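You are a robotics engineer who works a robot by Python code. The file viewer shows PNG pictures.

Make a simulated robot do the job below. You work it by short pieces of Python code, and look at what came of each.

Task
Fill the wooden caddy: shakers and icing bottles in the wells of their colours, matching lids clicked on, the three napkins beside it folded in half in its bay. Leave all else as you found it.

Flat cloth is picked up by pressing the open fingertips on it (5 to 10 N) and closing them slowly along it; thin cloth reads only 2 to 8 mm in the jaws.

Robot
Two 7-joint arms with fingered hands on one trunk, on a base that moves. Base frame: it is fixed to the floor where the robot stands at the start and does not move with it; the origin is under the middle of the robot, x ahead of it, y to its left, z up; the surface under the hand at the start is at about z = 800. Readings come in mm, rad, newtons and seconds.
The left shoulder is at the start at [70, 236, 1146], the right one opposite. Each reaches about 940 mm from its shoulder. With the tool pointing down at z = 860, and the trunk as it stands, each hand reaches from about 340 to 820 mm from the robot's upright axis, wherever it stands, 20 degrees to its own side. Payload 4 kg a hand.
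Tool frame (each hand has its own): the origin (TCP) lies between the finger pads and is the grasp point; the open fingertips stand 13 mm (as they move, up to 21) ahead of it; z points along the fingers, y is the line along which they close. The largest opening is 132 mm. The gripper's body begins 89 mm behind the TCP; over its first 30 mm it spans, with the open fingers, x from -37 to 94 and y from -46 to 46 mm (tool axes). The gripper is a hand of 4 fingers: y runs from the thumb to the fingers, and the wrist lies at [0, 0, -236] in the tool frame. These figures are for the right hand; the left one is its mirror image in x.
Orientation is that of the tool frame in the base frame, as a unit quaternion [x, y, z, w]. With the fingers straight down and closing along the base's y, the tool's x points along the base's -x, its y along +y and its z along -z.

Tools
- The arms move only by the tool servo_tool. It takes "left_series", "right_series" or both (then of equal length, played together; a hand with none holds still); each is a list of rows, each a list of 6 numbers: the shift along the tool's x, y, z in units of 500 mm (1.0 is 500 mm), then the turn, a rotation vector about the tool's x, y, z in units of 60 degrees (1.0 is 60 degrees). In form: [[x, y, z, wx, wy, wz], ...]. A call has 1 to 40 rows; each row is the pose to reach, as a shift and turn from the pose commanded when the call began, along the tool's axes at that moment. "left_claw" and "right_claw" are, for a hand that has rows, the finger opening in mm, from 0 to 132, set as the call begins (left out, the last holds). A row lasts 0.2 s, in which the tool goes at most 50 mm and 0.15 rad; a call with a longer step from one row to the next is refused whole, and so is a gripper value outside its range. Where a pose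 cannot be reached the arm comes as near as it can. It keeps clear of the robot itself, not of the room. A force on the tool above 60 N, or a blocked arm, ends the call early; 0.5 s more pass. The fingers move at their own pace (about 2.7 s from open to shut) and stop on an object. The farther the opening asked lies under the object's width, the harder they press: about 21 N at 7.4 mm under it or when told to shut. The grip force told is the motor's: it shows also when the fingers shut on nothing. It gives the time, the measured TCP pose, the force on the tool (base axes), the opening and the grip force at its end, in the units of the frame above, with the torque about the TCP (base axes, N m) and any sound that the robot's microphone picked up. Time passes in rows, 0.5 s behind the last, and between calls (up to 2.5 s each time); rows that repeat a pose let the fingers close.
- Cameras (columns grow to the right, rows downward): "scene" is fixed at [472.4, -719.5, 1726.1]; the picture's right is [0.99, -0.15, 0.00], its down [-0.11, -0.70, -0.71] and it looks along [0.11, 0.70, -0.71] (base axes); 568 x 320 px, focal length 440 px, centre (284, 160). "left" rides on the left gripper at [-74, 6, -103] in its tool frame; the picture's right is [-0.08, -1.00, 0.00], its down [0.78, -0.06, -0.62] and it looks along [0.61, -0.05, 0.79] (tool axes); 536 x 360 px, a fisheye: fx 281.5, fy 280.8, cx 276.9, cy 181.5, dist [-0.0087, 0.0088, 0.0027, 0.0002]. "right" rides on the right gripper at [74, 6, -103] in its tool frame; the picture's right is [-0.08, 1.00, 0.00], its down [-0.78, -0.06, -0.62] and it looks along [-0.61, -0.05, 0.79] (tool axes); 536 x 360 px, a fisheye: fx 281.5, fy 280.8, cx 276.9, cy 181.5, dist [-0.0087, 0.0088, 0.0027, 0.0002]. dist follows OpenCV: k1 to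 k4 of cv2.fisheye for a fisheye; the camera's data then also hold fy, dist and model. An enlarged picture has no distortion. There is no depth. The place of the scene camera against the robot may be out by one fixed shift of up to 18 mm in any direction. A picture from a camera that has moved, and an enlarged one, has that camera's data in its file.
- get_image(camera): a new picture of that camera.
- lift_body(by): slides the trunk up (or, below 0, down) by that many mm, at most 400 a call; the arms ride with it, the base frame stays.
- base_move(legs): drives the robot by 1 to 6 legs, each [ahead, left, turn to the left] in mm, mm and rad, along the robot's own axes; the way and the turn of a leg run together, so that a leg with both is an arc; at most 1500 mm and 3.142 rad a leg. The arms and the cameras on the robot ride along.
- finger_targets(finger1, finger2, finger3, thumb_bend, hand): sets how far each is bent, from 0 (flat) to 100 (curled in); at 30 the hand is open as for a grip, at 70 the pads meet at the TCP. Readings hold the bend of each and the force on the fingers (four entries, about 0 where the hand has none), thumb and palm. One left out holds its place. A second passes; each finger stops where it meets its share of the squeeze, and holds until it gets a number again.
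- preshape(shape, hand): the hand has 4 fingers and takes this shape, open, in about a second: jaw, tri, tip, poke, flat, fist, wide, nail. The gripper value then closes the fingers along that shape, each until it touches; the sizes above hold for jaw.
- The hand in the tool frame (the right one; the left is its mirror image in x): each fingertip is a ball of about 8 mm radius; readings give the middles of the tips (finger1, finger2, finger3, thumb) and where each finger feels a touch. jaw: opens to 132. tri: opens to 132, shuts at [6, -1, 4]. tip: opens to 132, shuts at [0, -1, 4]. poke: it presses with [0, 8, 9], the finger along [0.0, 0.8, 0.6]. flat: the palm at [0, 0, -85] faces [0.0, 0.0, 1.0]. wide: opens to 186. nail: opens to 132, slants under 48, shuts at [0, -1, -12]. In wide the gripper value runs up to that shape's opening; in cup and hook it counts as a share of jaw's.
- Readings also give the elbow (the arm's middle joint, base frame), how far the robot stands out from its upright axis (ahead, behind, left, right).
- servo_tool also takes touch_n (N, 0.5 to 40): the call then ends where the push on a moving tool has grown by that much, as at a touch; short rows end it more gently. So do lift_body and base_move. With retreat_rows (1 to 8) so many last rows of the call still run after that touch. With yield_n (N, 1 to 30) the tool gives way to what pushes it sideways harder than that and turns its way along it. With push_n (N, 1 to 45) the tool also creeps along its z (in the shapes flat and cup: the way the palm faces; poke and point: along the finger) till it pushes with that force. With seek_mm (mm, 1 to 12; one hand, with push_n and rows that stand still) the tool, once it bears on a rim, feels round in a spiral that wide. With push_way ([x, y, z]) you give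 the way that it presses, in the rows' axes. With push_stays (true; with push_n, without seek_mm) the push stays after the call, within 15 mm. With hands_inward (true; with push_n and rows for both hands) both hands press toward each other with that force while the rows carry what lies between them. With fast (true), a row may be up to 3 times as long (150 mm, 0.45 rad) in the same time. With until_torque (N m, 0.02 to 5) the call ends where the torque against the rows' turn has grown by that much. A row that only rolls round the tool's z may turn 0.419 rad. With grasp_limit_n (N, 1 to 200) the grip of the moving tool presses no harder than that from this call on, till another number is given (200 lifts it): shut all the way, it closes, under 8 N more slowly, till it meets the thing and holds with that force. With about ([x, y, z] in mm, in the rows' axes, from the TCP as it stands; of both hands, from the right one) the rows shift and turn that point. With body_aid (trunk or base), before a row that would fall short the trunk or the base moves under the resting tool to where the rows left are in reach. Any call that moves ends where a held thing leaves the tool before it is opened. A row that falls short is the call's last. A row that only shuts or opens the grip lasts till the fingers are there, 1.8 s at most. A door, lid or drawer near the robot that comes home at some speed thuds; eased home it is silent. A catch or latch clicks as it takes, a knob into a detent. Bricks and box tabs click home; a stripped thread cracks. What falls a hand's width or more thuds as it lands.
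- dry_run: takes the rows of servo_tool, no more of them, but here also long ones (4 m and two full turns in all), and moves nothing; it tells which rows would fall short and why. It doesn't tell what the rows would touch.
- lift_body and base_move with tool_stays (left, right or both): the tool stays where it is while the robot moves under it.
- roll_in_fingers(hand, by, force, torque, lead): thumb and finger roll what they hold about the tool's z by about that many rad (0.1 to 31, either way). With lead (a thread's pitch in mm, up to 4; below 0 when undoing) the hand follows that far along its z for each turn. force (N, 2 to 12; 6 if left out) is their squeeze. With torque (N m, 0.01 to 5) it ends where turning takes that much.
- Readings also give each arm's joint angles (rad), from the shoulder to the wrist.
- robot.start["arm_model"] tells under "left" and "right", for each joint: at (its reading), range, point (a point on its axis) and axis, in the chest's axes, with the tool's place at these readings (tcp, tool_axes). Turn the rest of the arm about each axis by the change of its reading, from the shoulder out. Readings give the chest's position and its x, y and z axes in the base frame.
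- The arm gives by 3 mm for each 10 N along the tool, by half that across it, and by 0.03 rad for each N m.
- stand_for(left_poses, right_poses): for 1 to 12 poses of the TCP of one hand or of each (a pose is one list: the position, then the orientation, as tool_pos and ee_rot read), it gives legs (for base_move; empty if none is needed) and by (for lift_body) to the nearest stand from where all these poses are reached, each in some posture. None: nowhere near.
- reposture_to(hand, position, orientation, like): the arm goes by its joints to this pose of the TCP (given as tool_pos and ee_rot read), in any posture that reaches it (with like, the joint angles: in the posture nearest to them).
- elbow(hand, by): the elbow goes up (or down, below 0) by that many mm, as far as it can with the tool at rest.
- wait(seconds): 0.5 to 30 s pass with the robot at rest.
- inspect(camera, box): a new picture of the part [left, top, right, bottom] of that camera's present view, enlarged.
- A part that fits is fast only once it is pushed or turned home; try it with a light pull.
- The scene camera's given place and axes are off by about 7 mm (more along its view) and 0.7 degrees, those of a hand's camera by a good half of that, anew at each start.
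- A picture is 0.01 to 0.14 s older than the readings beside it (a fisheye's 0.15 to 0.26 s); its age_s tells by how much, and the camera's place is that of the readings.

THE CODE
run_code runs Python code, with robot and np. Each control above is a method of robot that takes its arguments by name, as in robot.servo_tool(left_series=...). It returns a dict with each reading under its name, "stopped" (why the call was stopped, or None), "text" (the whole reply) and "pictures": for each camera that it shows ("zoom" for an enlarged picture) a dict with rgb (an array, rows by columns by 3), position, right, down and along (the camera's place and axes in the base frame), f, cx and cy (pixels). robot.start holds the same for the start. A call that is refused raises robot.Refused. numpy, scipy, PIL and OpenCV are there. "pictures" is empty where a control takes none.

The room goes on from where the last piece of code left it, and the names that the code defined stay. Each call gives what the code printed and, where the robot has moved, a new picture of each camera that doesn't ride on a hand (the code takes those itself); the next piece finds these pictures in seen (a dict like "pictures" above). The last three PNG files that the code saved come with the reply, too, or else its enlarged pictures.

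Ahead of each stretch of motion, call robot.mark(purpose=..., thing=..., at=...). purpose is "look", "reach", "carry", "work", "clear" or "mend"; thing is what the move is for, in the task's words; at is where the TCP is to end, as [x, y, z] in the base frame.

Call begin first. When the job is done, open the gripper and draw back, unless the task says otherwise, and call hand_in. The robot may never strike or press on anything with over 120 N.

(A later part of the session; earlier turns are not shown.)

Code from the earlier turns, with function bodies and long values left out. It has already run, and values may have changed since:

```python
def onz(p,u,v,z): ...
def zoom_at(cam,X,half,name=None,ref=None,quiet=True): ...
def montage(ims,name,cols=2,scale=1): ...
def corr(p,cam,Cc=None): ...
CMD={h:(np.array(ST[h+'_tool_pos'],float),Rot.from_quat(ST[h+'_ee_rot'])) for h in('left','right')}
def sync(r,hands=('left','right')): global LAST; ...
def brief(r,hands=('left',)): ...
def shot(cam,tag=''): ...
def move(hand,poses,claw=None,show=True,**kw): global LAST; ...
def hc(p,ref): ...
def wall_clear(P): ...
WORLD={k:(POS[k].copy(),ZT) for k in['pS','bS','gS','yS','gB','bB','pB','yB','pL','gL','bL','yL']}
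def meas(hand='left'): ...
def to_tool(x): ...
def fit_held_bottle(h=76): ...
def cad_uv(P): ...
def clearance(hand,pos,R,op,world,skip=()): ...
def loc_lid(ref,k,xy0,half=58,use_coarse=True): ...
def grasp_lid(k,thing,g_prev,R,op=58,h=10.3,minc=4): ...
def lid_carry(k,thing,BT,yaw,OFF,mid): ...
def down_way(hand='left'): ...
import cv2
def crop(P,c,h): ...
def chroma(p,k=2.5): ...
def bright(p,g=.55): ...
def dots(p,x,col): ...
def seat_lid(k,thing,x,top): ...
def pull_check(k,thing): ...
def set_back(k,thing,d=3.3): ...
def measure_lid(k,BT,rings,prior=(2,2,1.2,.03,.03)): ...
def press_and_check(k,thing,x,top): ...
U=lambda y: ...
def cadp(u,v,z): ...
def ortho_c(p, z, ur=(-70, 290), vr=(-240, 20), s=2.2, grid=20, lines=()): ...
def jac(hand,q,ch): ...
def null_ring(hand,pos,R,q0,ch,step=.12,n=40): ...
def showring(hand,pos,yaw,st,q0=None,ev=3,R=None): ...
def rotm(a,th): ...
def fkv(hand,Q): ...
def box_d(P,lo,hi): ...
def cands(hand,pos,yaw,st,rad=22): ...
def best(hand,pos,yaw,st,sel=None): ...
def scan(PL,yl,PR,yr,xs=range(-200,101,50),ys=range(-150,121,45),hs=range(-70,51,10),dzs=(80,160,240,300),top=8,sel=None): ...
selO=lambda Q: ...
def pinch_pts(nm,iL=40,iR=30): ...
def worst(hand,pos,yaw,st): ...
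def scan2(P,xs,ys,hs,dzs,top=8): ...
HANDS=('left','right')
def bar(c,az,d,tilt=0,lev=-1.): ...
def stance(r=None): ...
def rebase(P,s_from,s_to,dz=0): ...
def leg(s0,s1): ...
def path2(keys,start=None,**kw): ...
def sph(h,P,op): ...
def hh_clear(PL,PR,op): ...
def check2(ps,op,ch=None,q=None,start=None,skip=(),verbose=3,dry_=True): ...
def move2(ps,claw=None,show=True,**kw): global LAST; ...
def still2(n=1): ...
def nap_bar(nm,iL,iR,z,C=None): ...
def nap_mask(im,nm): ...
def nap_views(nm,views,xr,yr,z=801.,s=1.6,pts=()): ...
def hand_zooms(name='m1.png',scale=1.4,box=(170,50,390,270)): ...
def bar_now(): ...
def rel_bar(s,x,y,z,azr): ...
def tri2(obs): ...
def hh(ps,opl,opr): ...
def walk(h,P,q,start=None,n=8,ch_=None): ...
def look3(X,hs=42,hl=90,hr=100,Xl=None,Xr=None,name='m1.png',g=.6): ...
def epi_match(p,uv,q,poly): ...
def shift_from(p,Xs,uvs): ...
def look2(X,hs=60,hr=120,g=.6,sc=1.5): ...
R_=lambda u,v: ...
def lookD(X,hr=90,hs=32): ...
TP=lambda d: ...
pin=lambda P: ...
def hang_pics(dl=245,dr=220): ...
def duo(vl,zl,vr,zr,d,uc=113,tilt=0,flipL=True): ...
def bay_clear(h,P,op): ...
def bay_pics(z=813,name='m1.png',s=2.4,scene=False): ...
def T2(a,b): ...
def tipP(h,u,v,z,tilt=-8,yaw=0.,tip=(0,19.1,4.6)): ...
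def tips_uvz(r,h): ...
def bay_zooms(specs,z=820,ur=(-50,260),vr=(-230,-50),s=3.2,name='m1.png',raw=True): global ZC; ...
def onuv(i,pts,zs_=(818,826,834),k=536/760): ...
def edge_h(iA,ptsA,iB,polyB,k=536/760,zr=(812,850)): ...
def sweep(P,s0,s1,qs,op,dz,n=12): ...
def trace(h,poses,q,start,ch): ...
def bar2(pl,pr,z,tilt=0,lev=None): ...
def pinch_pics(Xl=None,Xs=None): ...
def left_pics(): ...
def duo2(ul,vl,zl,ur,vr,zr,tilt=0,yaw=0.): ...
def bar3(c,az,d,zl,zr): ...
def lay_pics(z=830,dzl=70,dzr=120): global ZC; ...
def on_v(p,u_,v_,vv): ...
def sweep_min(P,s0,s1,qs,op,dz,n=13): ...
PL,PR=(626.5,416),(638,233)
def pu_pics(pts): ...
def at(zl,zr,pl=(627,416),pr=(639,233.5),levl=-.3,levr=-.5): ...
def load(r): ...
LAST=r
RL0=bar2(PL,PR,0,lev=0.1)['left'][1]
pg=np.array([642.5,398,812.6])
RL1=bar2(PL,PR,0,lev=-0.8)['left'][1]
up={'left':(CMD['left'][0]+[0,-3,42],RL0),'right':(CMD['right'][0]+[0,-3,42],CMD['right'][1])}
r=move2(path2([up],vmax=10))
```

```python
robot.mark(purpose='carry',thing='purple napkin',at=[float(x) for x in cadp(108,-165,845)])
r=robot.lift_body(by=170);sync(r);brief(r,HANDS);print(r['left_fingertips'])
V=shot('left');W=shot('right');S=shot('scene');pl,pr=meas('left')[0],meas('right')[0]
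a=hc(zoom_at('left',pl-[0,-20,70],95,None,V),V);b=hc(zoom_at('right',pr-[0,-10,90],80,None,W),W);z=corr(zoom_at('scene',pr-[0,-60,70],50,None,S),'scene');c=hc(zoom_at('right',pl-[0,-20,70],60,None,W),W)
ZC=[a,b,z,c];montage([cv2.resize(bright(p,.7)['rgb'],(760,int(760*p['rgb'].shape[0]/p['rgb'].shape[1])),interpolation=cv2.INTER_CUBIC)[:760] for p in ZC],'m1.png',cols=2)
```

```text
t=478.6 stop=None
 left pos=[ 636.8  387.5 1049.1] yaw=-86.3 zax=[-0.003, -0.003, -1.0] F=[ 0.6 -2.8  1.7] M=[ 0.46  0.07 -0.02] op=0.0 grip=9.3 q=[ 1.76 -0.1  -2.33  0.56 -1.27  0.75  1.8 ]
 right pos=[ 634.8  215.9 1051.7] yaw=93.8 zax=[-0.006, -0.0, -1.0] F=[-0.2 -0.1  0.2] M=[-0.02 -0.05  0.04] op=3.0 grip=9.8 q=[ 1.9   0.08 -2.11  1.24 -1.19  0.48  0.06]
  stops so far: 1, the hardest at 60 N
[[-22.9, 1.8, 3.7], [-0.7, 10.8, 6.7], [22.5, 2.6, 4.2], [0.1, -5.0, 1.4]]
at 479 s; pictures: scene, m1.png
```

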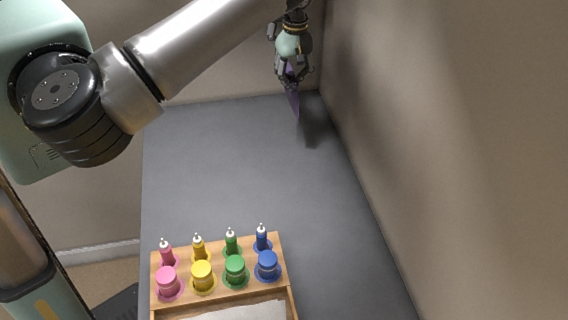

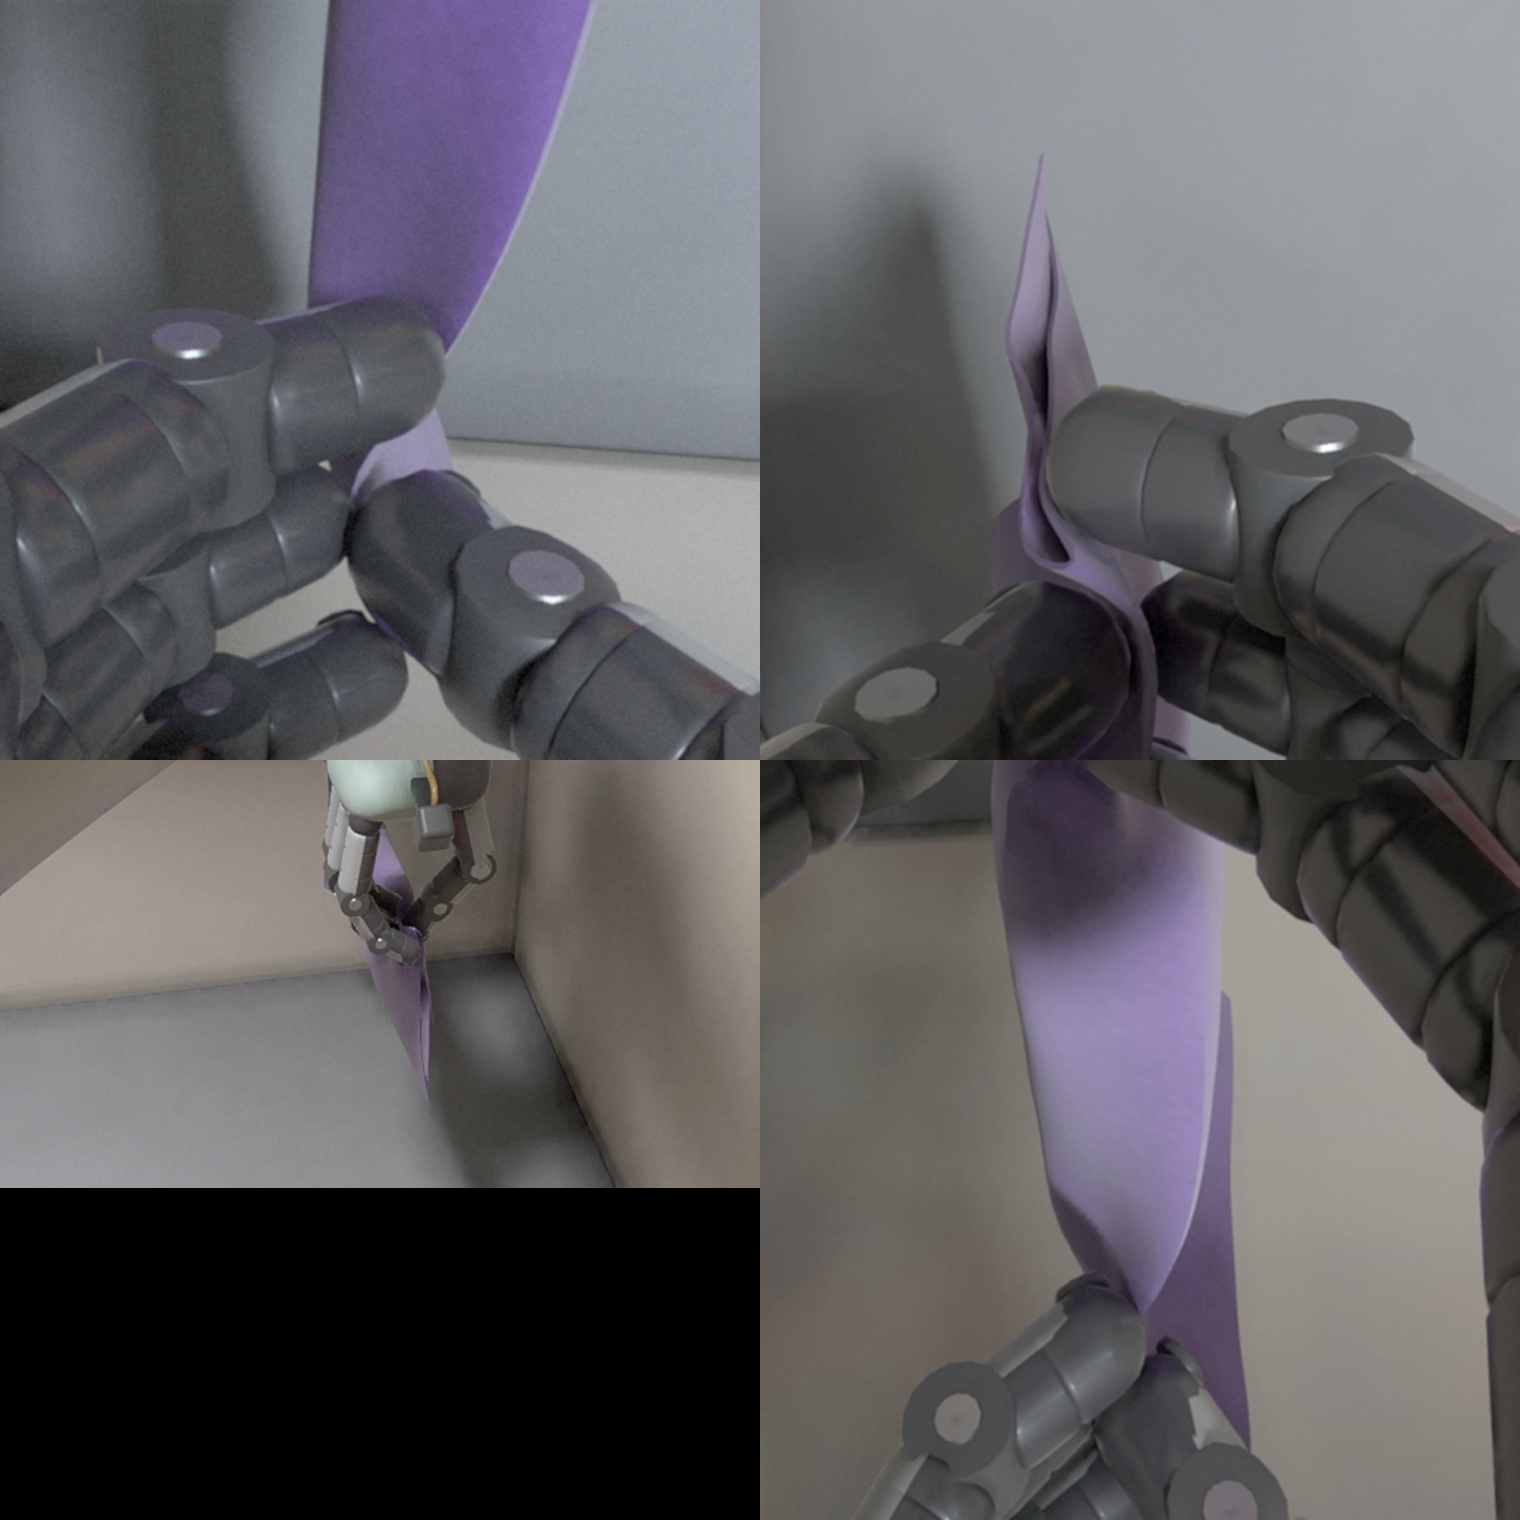

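```python
C=bar3((592,203),94,171,1082,1084)
ps=path2([C],vmax=17,wmax=.04);qs=check2(ps,5,verbose=0)
s0=stance();SB=np.array([50.,-30,-45]);print(sweep_min(C,s0,SB,qs,5,LAST['chest position'][2]-1145.7))
r=move2(ps);print(r['left_elbow'],wall_clear(np.array(r['left_elbow'])),r['left_fingertips'])
qn={h:np.array(LAST[h+'_joint angles']) for h in HANDS};m=sweep_min(CMD,s0,SB,qn,5,LAST['chest position'][2]-1145.7);print(m)
if r['stopped'] is None and m[0][0]>40 and m[2]>100:
    r=robot.base_move(legs=[leg(s0,SB)]);sync(r);brief(r,HANDS);print(stance(),[np.ravel(cad_uv(CMD[h][0])).round() for h in HANDS],r['left_fingertips'])
bay_pics(822)
```

```text
left ik err 0.2 elbow-wall 137 joint margin [1.1  0.3  0.25 0.54 0.1  1.27 0.83] clear (np.float64(67.99638542153008), 'wall')
right ik err 0.1 elbow-wall 236 joint margin [0.95 0.5  0.46 0.79 0.24 1.53 2.79] clear (np.float64(94.42103100744396), 'wall')
rows 9 hand-hand 13.5
dry: every row is in reach
((62, 'wall'), (169, 'bB'), 140)
t=482.2 stop=None
 left pos=[ 585.1  287.5 1082.3] yaw=-86.2 zax=[-0.003, -0.003, -1.0] F=[ 0.6 -2.4  1.6] M=[ 0.39  0.07 -0.02] op=0.0 grip=8.7 q=[ 1.93  0.11 -2.04  1.26 -1.27  0.47  2.23]
 right pos=[ 598.3  117.2 1085. ] yaw=94.3 zax=[0.001, 0.001, -1.0] F=[-0.2 -0.2  0.2] M=[-0.01 -0.05  0.04] op=3.0 grip=10.5 q=[ 2.01  0.39 -2.02  1.74 -1.24  0.35  0.21]
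  left joints allow a turn about the tool's z of: [5.585, -0.873]
  right joints allow a turn about the tool's z of: [2.793, -3.316]
  stops so far: 1, the hardest at 60 N
[302.1, 352.1, 1451.0] [140.66] [[-22.9, 1.8, 3.7], [-0.7, 10.8, 6.7], [22.5, 2.6, 4.2], [0.1, -5.0, 1.4]]
((62, 'wall'), (169, 'bB'), 143)
t=486.1 stop=None
 left pos=[ 513.1 -433.8 1082.6] yaw=-162.8 zax=[0.004, 0.003, -1.0] F=[-2.8 -1.1  1.6] M=[ 0.16 -0.46 -0.02] op=0.0 grip=9.3 q=[ 1.93  0.1  -2.04  1.26 -1.27  0.47  2.24]
 right pos=[ 349.9 -486.  1085.3] yaw=17.7 zax=[0.002, -0.002, -1.0] F=[-0.3  0.5  0.4] M=[-0.12 -0.02  0.04] op=3.0 grip=10.4 q=[ 2.01  0.39 -2.02  1.74 -1.24  0.35  0.21]
  stops so far: 1, the hardest at 60 N
[ 51.3  -24.4  -45.61] [array([ 201., -237.]), array([  35., -279.])] [[-23.1, 0.9, 4.4], [-0.7, 10.8, 6.7], [22.9, 2.0, 3.7], [0.1, -5.0, 1.4]]
at 487 s; pictures: scene, m1.png
```

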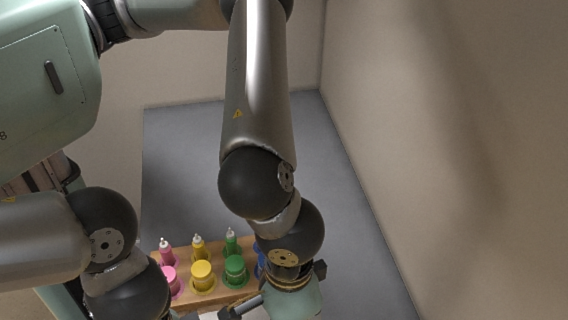

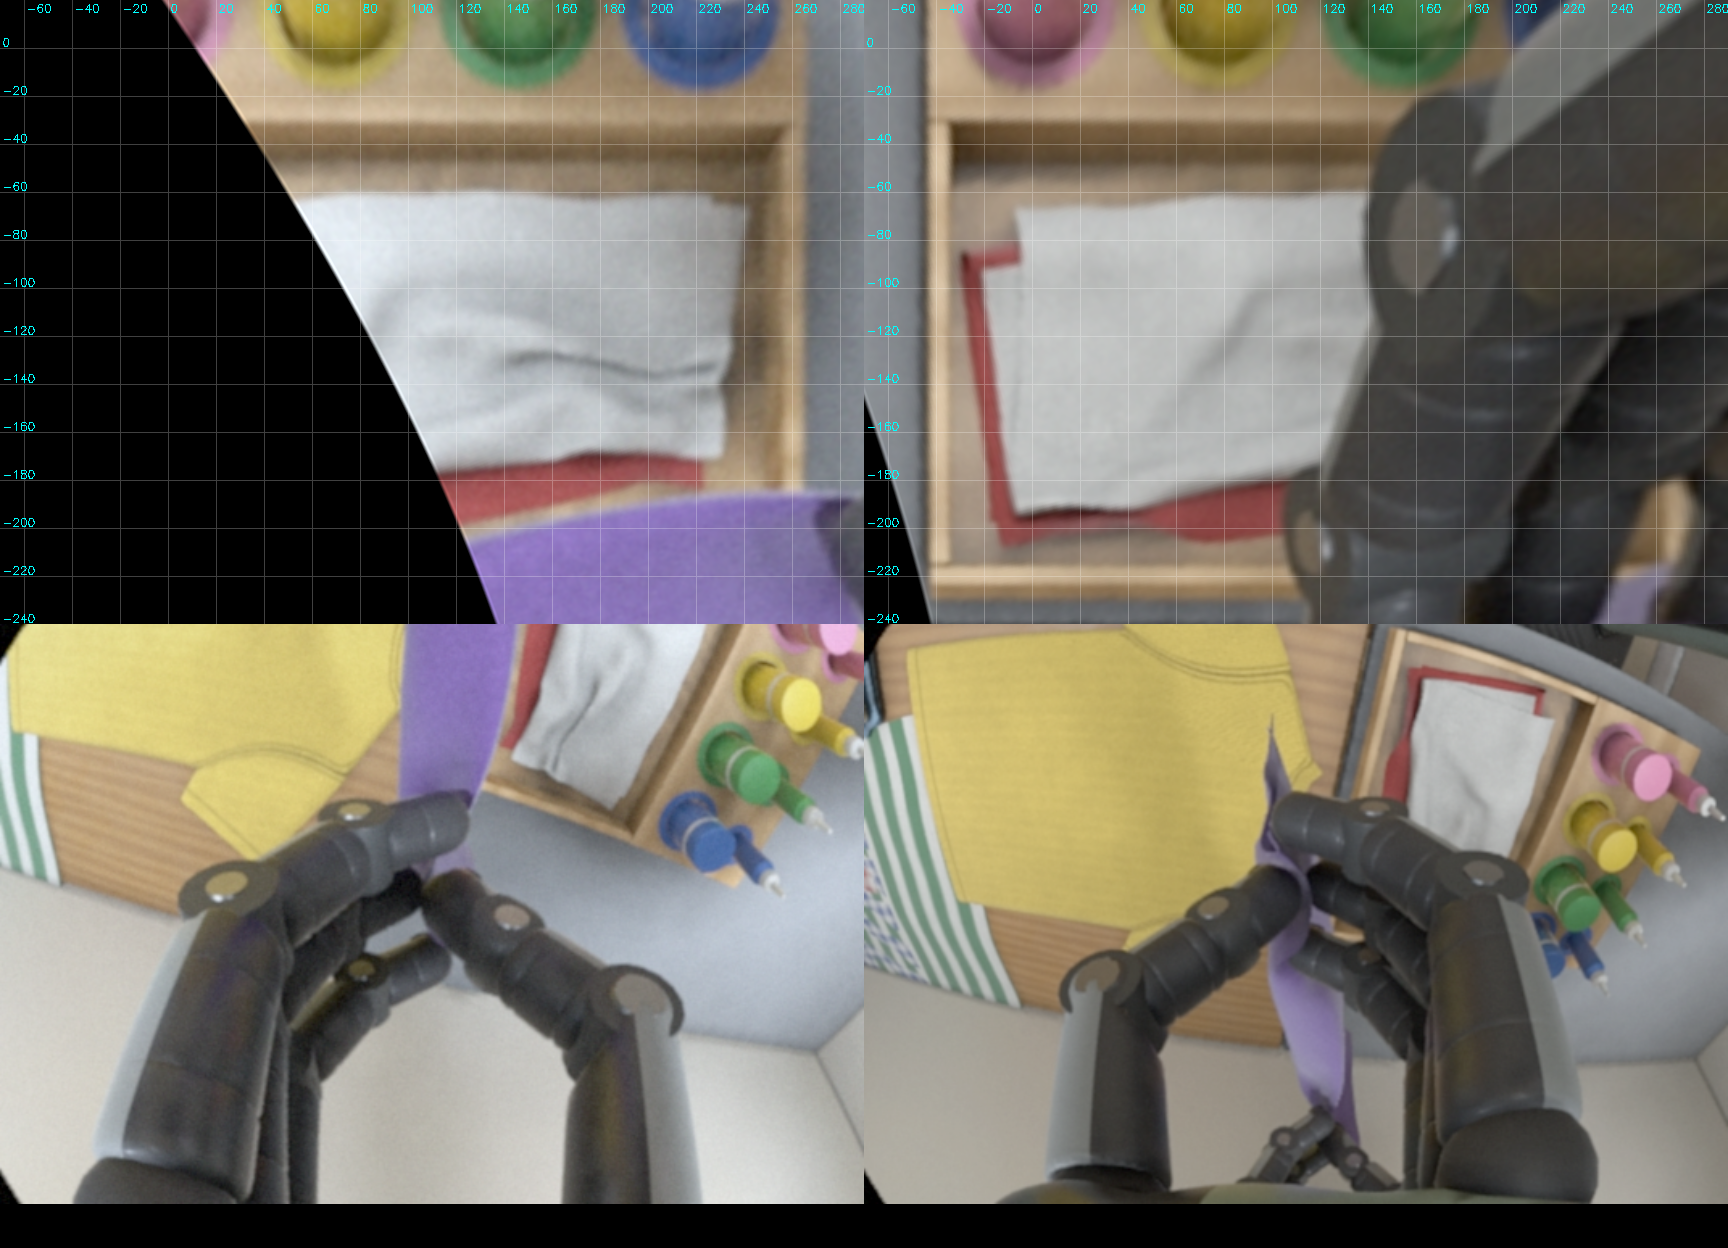

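```python
ps=path2([duo2(190,-125,1010,17,-135,1000,yaw=3.5),duo2(186,-66,968,13,-66,955)],vmax=22,wmax=.05);check2(ps,5,verbose=0)
print([round(float(np.linalg.norm(a[0]-b[0])),1) for a,b in zip(ps['left'],ps['right'])])
r=move2(ps);print(r['left_fingertips'])
lay_pics()
```

```text
left ik err 0.2 elbow-wall 220 joint margin [1.04 0.52 0.45 0.56 0.21 1.55 0.73] clear (np.float64(70.90293025359206), 'bL')
right ik err 0.2 elbow-wall 662 joint margin [0.97 0.49 0.55 0.48 0.24 1.67 1.96] clear (np.float64(56.56924516246076), 'pL')
rows 13 hand-hand 12.9
dry: every row is in reach
[171.5, 171.6, 171.8, 171.9, 172.1, 172.1, 172.2, 172.3, 172.3, 172.3, 172.3, 172.3, 172.2]
t=490.7 stop=None
 left pos=[ 484.7 -263.2  968.2] yaw=-176.2 zax=[0.0, 0.0, -1.0] F=[-3.1 -1.3  1.8] M=[ 0.17 -0.51 -0.01] op=0.0 grip=9.4 q=[ 1.82  0.52 -2.1   1.96 -1.12  0.05  2.26]
 right pos=[ 313.4 -274.4  953.4] yaw=3.6 zax=[0.0, 0.0, -1.0] F=[-0.4  0.3  0.4] M=[-0.06 -0.04  0.03] op=3.0 grip=10.1 q=[ 1.71  0.09 -1.96  2.04 -1.18 -0.04  1.05]
  left joints allow a turn about the tool's z of: [5.411, -0.698]
  right joints allow a turn about the tool's z of: [1.92, -4.189]
  stops so far: 1, the hardest at 60 N
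[[-23.1, 0.9, 4.4], [-0.7, 10.8, 6.7], [22.9, 2.0, 3.7], [0.1, -5.0, 1.4]]
at 491 s; pictures: scene, m1.png
```

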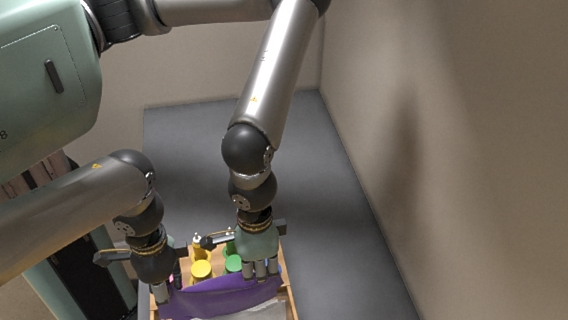

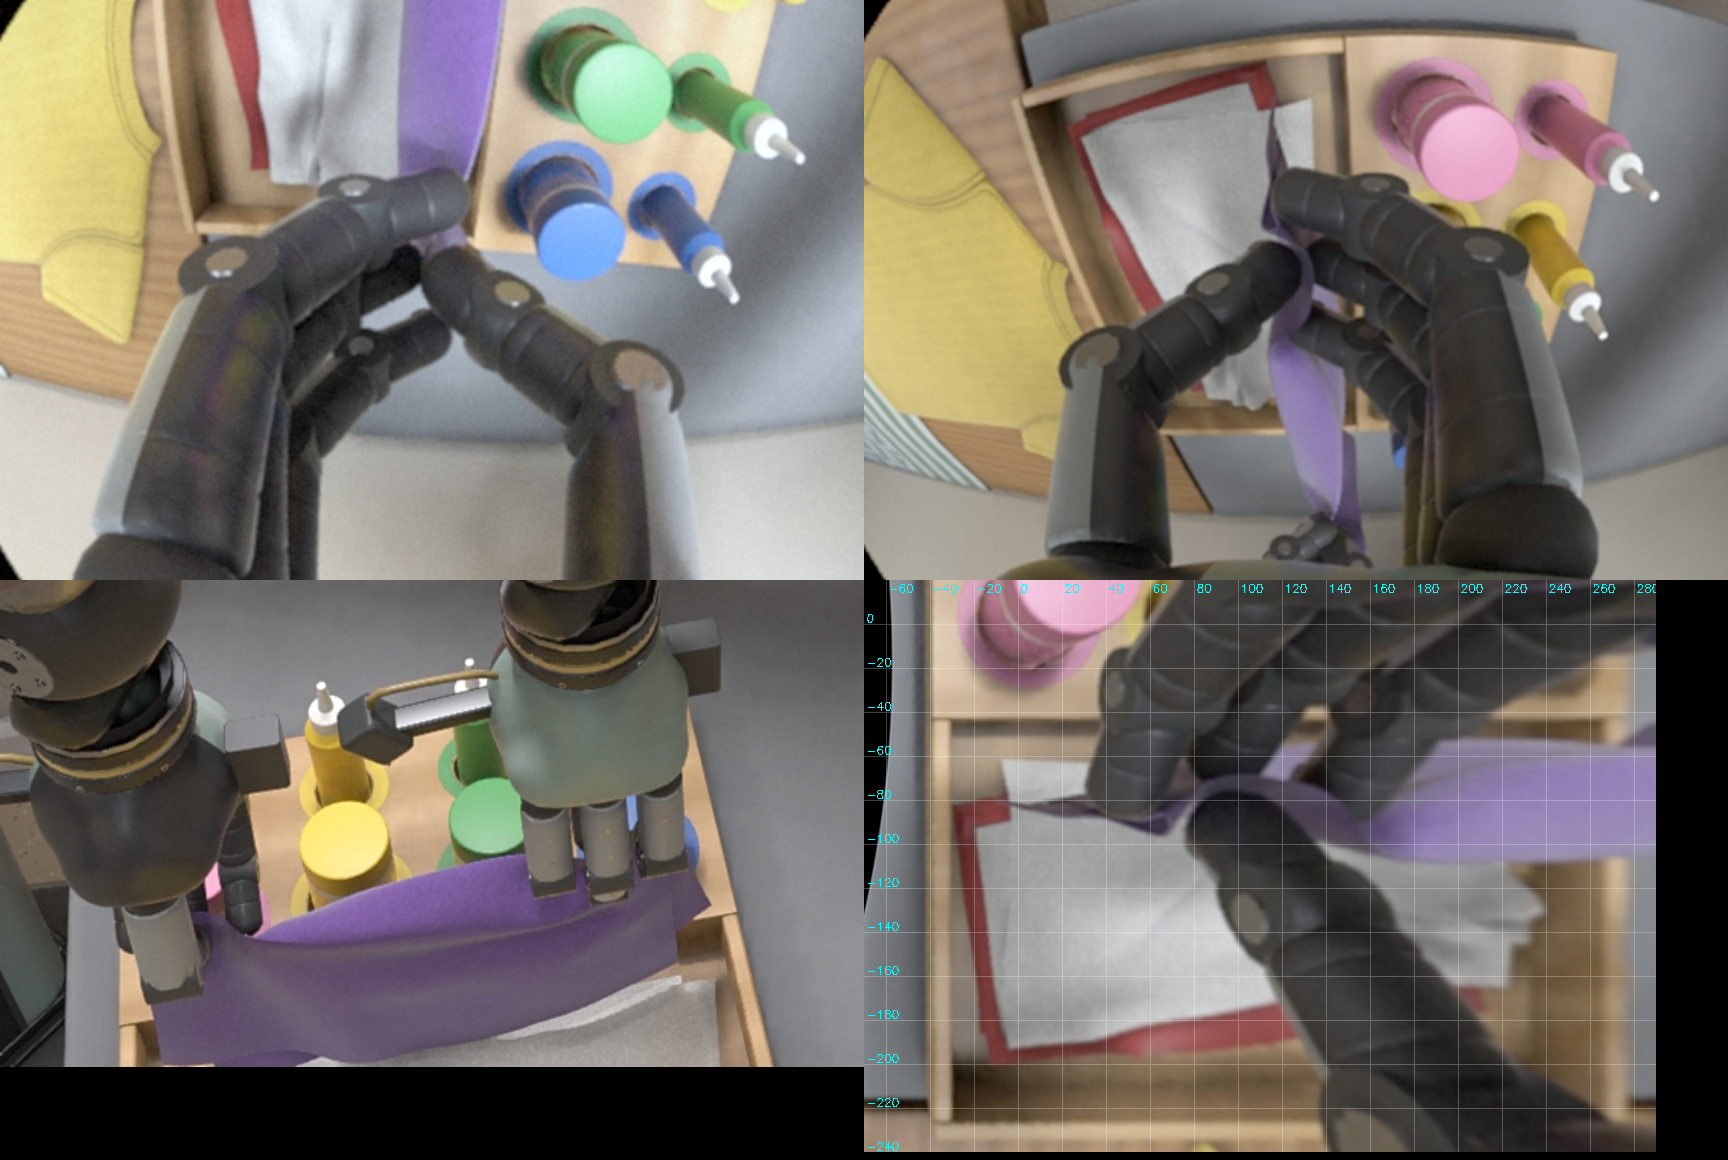

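```python
kr=536/864;ks=568/864
def tri_c(o):
    X,e=tri2(o);return np.ravel(cad_uv(X)).round(),X[2].round(),e
print('inner left',tri_c([(ZC[1],((1355-864)*kr,433*kr)),(ZC[2],(710*ks,(904-580)*ks))]))
for vv in (-55,-62,-70,-78): print(vv,'outer left',on_v(ZC[2],677*ks,(962-580)*ks,vv),'mid',on_v(ZC[2],500*ks,(1036-580)*ks,vv),'inner',on_v(ZC[2],710*ks,(904-580)*ks,vv))
for zz in (835,845,855): print(zz,'right corner',np.ravel(cad_uv(np.ravel(onz(ZC[1],(1268-864)*kr,92*kr,zz)))).round())
```

```text
inner left (array([244., -45.]), np.float64(854.0), [0.9, 0.9])
-55 outer left (np.float64(226.0), np.float64(823.0)) mid (np.float64(134.0), np.float64(780.0)) inner (np.float64(242.0), np.float64(874.0))
-62 outer left (np.float64(224.0), np.float64(836.0)) mid (np.float64(134.0), np.float64(794.0)) inner (np.float64(241.0), np.float64(887.0))
-70 outer left (np.float64(223.0), np.float64(852.0)) mid (np.float64(134.0), np.float64(811.0)) inner (np.float64(239.0), np.float64(901.0))
-78 outer left (np.float64(221.0), np.float64(867.0)) mid (np.float64(135.0), np.float64(827.0)) inner (np.float64(237.0), np.float64(916.0))
835 right corner [-14. -83.]
845 right corner [-16. -81.]
855 right corner [-18. -80.]
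at 491 s; pictures: none, as the robot has not moved
```

```python
keys=[duo2(181,-76,946,8,-66,937),duo2(181,-102,914,8,-97,905),duo2(181,-125,891,8,-123,883)]
ps=path2(keys,vmax=10,wmax=.05);check2(ps,5,skip=('caddy',),verbose=0)
r=move2(ps);print(r['left_fingertips'])
lay_pics(828)
```

```text
left ik err 0.0 elbow-wall 219 joint margin [1.16 0.72 0.42 0.57 0.36 1.96 0.76] clear (np.float64(57.46862222734781), 'gL')
right ik err 0.0 elbow-wall 662 joint margin [1.27 0.5  0.46 0.48 0.29 1.87 1.96] clear (np.float64(37.86805268954198), 'pL')
rows 12 hand-hand 13.0
dry: every row is in reach
t=494.1 stop=None
 left pos=[ 483.2 -322.5  891. ] yaw=-176.2 zax=[0.0, -0.002, -1.0] F=[-2.7 -1.2  1.8] M=[ 0.17 -0.43 -0.02] op=0.0 grip=8.7 q=[ 1.65  0.33 -2.14  1.66 -1.02  0.03  2.17]
 right pos=[ 311.5 -332.3  881.5] yaw=3.6 zax=[-0.002, -0.0, -1.0] F=[-0.1  0.1  0.1] M=[-0.04  0.01  0.04] op=3.0 grip=9.7 q=[ 1.61  0.18 -2.11  1.9  -1.06 -0.14  0.82]
  left joints allow a turn about the tool's z of: [5.411, -0.873]
  right joints allow a turn about the tool's z of: [2.269, -4.014]
  stops so far: 1, the hardest at 60 N
[[-23.1, 0.9, 4.4], [-0.7, 10.8, 6.7], [22.9, 2.0, 3.7], [0.1, -5.0, 1.4]]
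at 494 s; pictures: scene, m1.png
```

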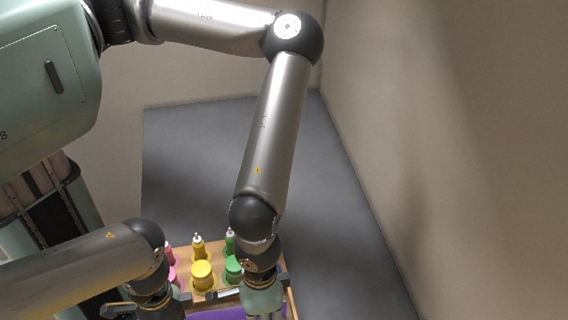

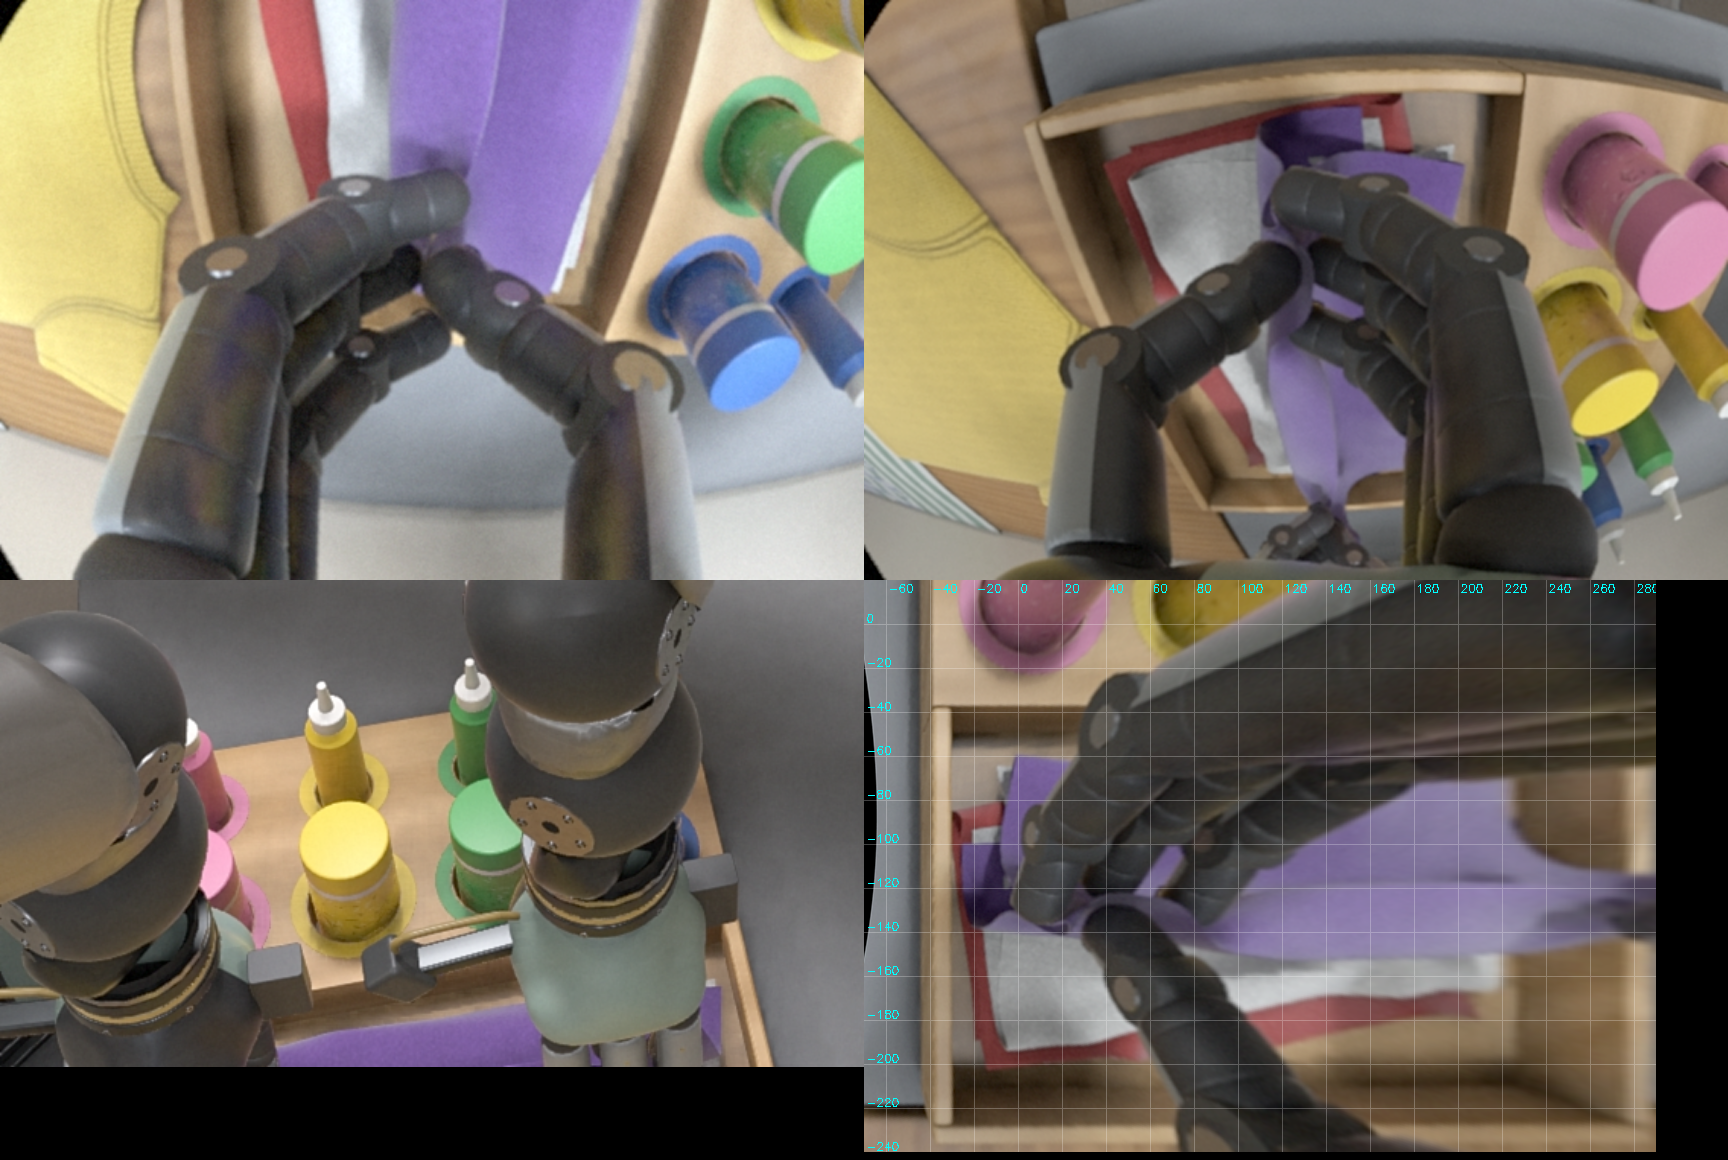

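```python
keys=[duo2(181,-150,866,8,-152,861),duo2(181,-172,851,8,-178,850),duo2(180,-186,848,8,-196,850)]
ps=path2(keys,vmax=8,wmax=.05);check2(ps,3,skip=('caddy',),verbose=0);print([min(bay_clear(h,P,3) for P in ps[h]) for h in HANDS])
r=move2(ps);print(r['left_fingertips'])
bay_pics(830)
```

```text
left ik err 0.0 elbow-wall 248 joint margin [1.33 0.54 0.4  0.89 0.45 1.89 0.84] clear (np.float64(57.45184364608748), 'gL')
right ik err 0.0 elbow-wall 687 joint margin [1.37 0.59 0.38 0.63 0.42 1.87 2.2 ] clear (np.float64(50.43676958005179), 'pL')
rows 12 hand-hand 12.7
dry: every row is in reach
[np.float64(8.2), np.float64(3.1)]
t=497.6 stop=None
 left pos=[ 486.1 -383.2  847.3] yaw=-176.2 zax=[0.002, -0.004, -1.0] F=[-2.8 -1.   1.9] M=[ 0.12 -0.46 -0.02] op=0.0 grip=8.9 q=[ 1.55  0.14 -2.17  1.33 -0.97  0.11  2.08]
 right pos=[ 315.7 -405.3  848. ] yaw=3.6 zax=[-0.002, -0.0, -1.0] F=[-0.1  0.4 -0.1] M=[-0.08  0.01  0.04] op=3.0 grip=10.3 q=[ 1.58  0.27 -2.19  1.75 -0.96 -0.1   0.59]
  left joints allow a turn about the tool's z of: [5.236, -1.222]
  right joints allow a turn about the tool's z of: [2.618, -3.665]
  stops so far: 1, the hardest at 60 N
[[-23.1, 0.9, 4.4], [-0.7, 10.8, 6.7], [22.9, 2.0, 3.7], [0.1, -5.0, 1.4]]
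at 498 s; pictures: scene, m1.png
```

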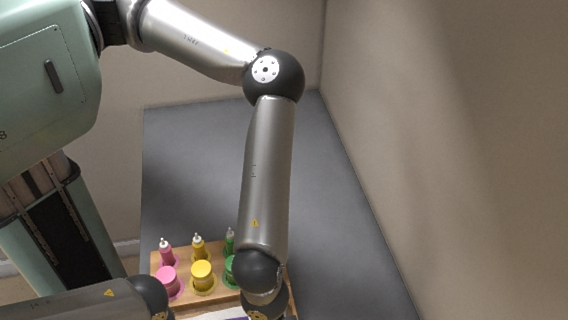

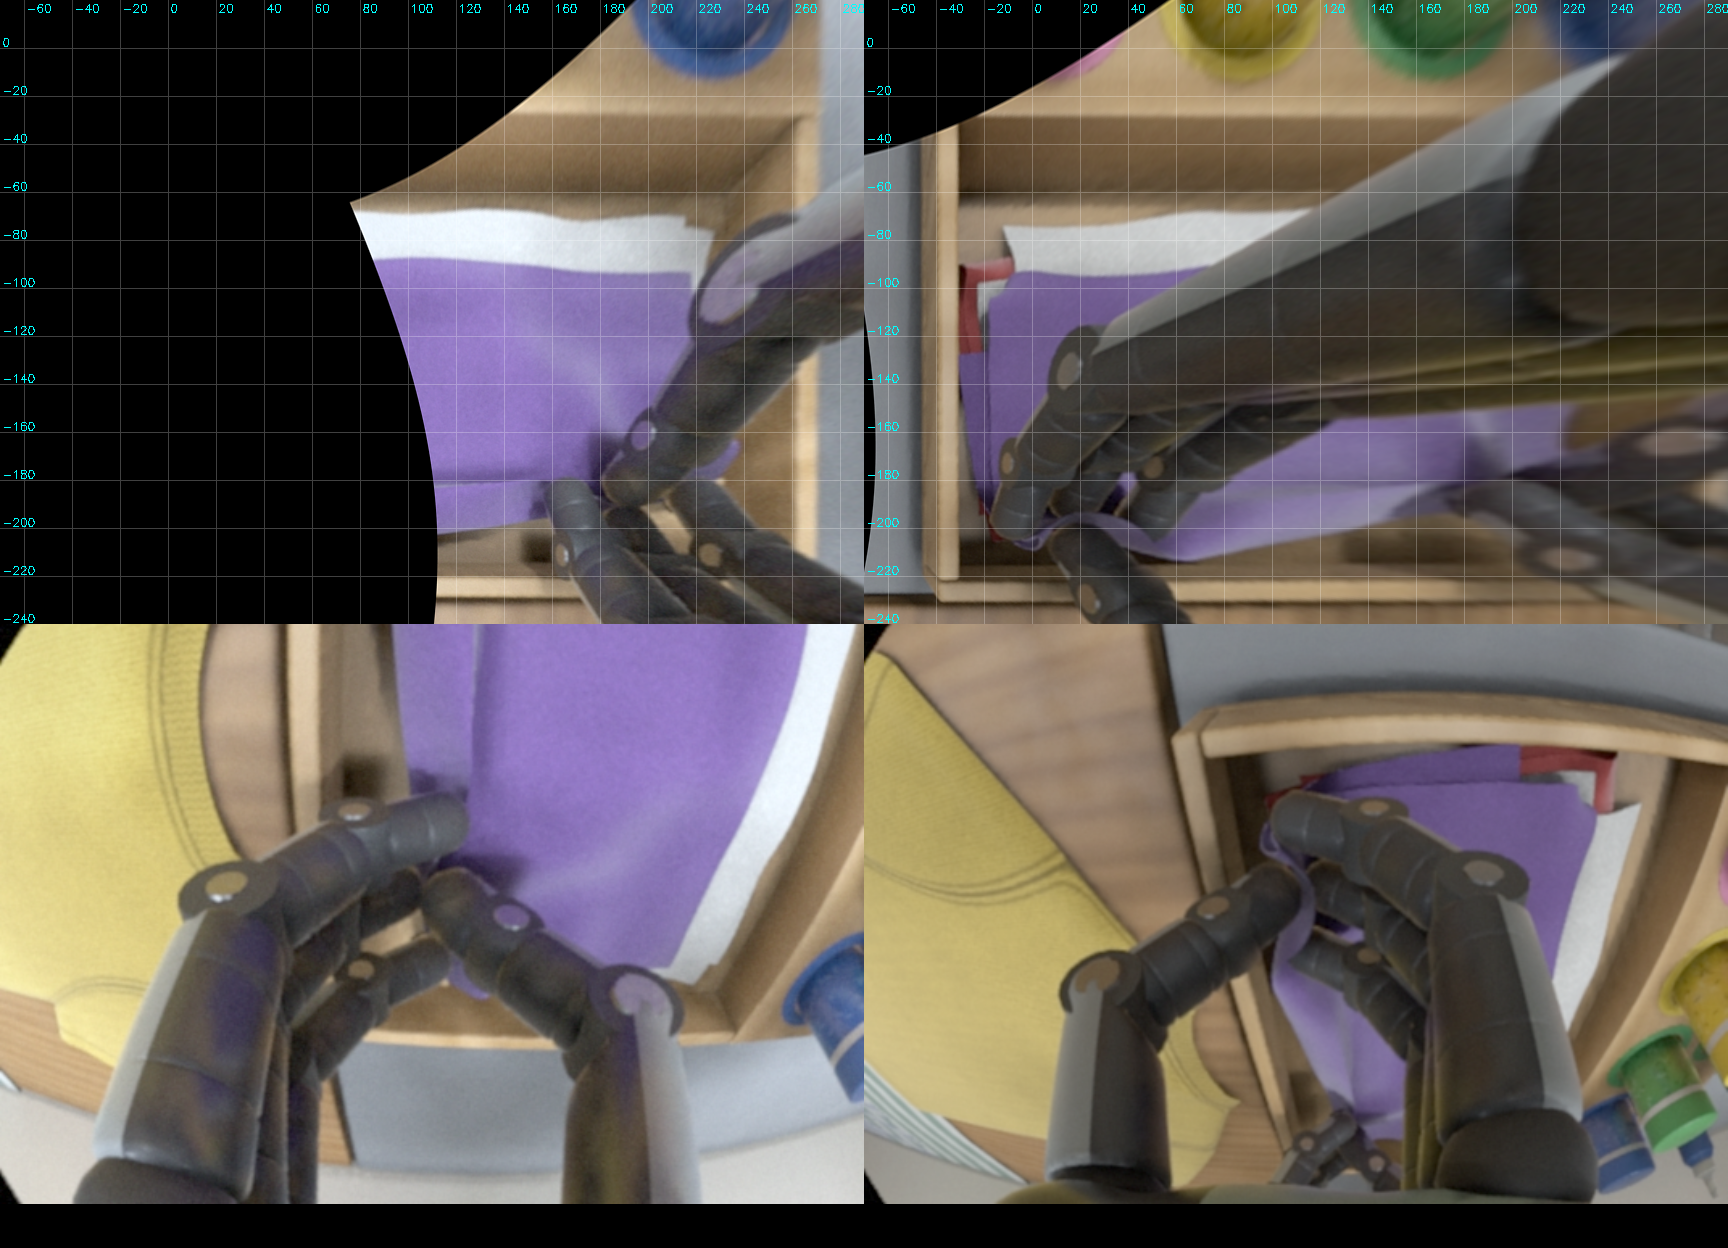

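```python
k_up=[duo2(181,-165,885,9,-170,885),duo2(183,-115,940,10,-112,935),duo2(184,-68,964,11,-52,956)]
k_dn=[duo2(184,-72,944,11,-50,941),duo2(183,-82,931,11,-56,927),duo2(182,-92,918,11,-54,908),duo2(182,-110,898,11,-76,886)]
pu=path2(k_up,vmax=13,wmax=.05);pd=path2(k_dn,start=k_up[-1],vmax=7,wmax=.05)
ps={h:pu[h]+pd[h] for h in HANDS};check2(ps,3,skip=('caddy',),verbose=0)
print([round(float(np.linalg.norm(a[0]-b[0]))) for a,b in zip(ps['left'],ps['right'])])
print([round(float(clearance('right',*P,3,WORLD,('caddy',))[0])) for P in pd['right']])
```

```text
left ik err 0.0 elbow-wall 219 joint margin [1.16 0.55 0.4  0.57 0.36 1.89 0.76] clear (np.float64(53.77375718702099), 'gL')
right ik err 0.1 elbow-wall 648 joint margin [1.25 0.44 0.38 0.47 0.3  1.86 1.91] clear (np.float64(9.71380932132872), 'pL')
rows 30 hand-hand 12.5
dry: every row is in reach
[171, 171, 171, 171, 171, 171, 171, 171, 171, 172, 172, 172, 172, 172, 172, 172, 173, 173, 173, 173, 173, 173, 173, 174, 174, 174, 174, 173, 173, 173]
[48, 42, 36, 33, 30, 25, 20, 15, 11, 10, 10, 11, 14, 15]
at 498 s; pictures: scene
```

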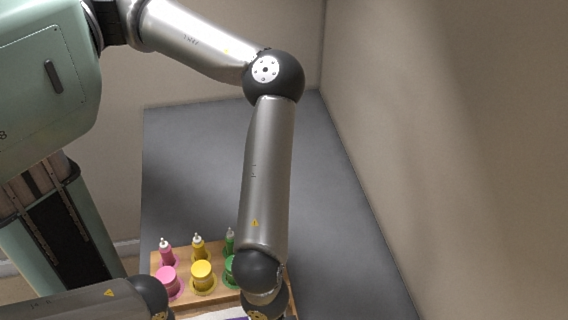

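```python
robot.mark(purpose='mend',thing='purple napkin, laid too far out',at=[float(x) for x in cadp(97,-160,846)])
r=move2(pu);print(r['left_fingertips'])
lay_pics(835)
```

```text
t=502.0 stop=None
 left pos=[ 482.1 -264.9  964.2] yaw=-176.2 zax=[0.0, 0.0, -1.0] F=[-2.9 -1.4  1.8] M=[ 0.2  -0.48 -0.02] op=0.0 grip=8.9 q=[ 1.81  0.51 -2.09  1.96 -1.12  0.04  2.26]
 right pos=[ 310.5 -261.3  954.6] yaw=3.6 zax=[0.0, 0.0, -1.0] F=[-0.4  0.2  0. ] M=[-0.05 -0.04  0.03] op=3.0 grip=10.2 q=[ 1.71  0.07 -1.95  2.06 -1.18 -0.04  1.1 ]
  left joints allow a turn about the tool's z of: [5.411, -0.698]
  right joints allow a turn about the tool's z of: [1.92, -4.189]
  stops so far: 1, the hardest at 60 N
[[-23.1, 0.9, 4.4], [-0.7, 10.8, 6.7], [22.9, 2.0, 3.7], [0.1, -5.0, 1.4]]
at 503 s; pictures: scene, m1.png
```

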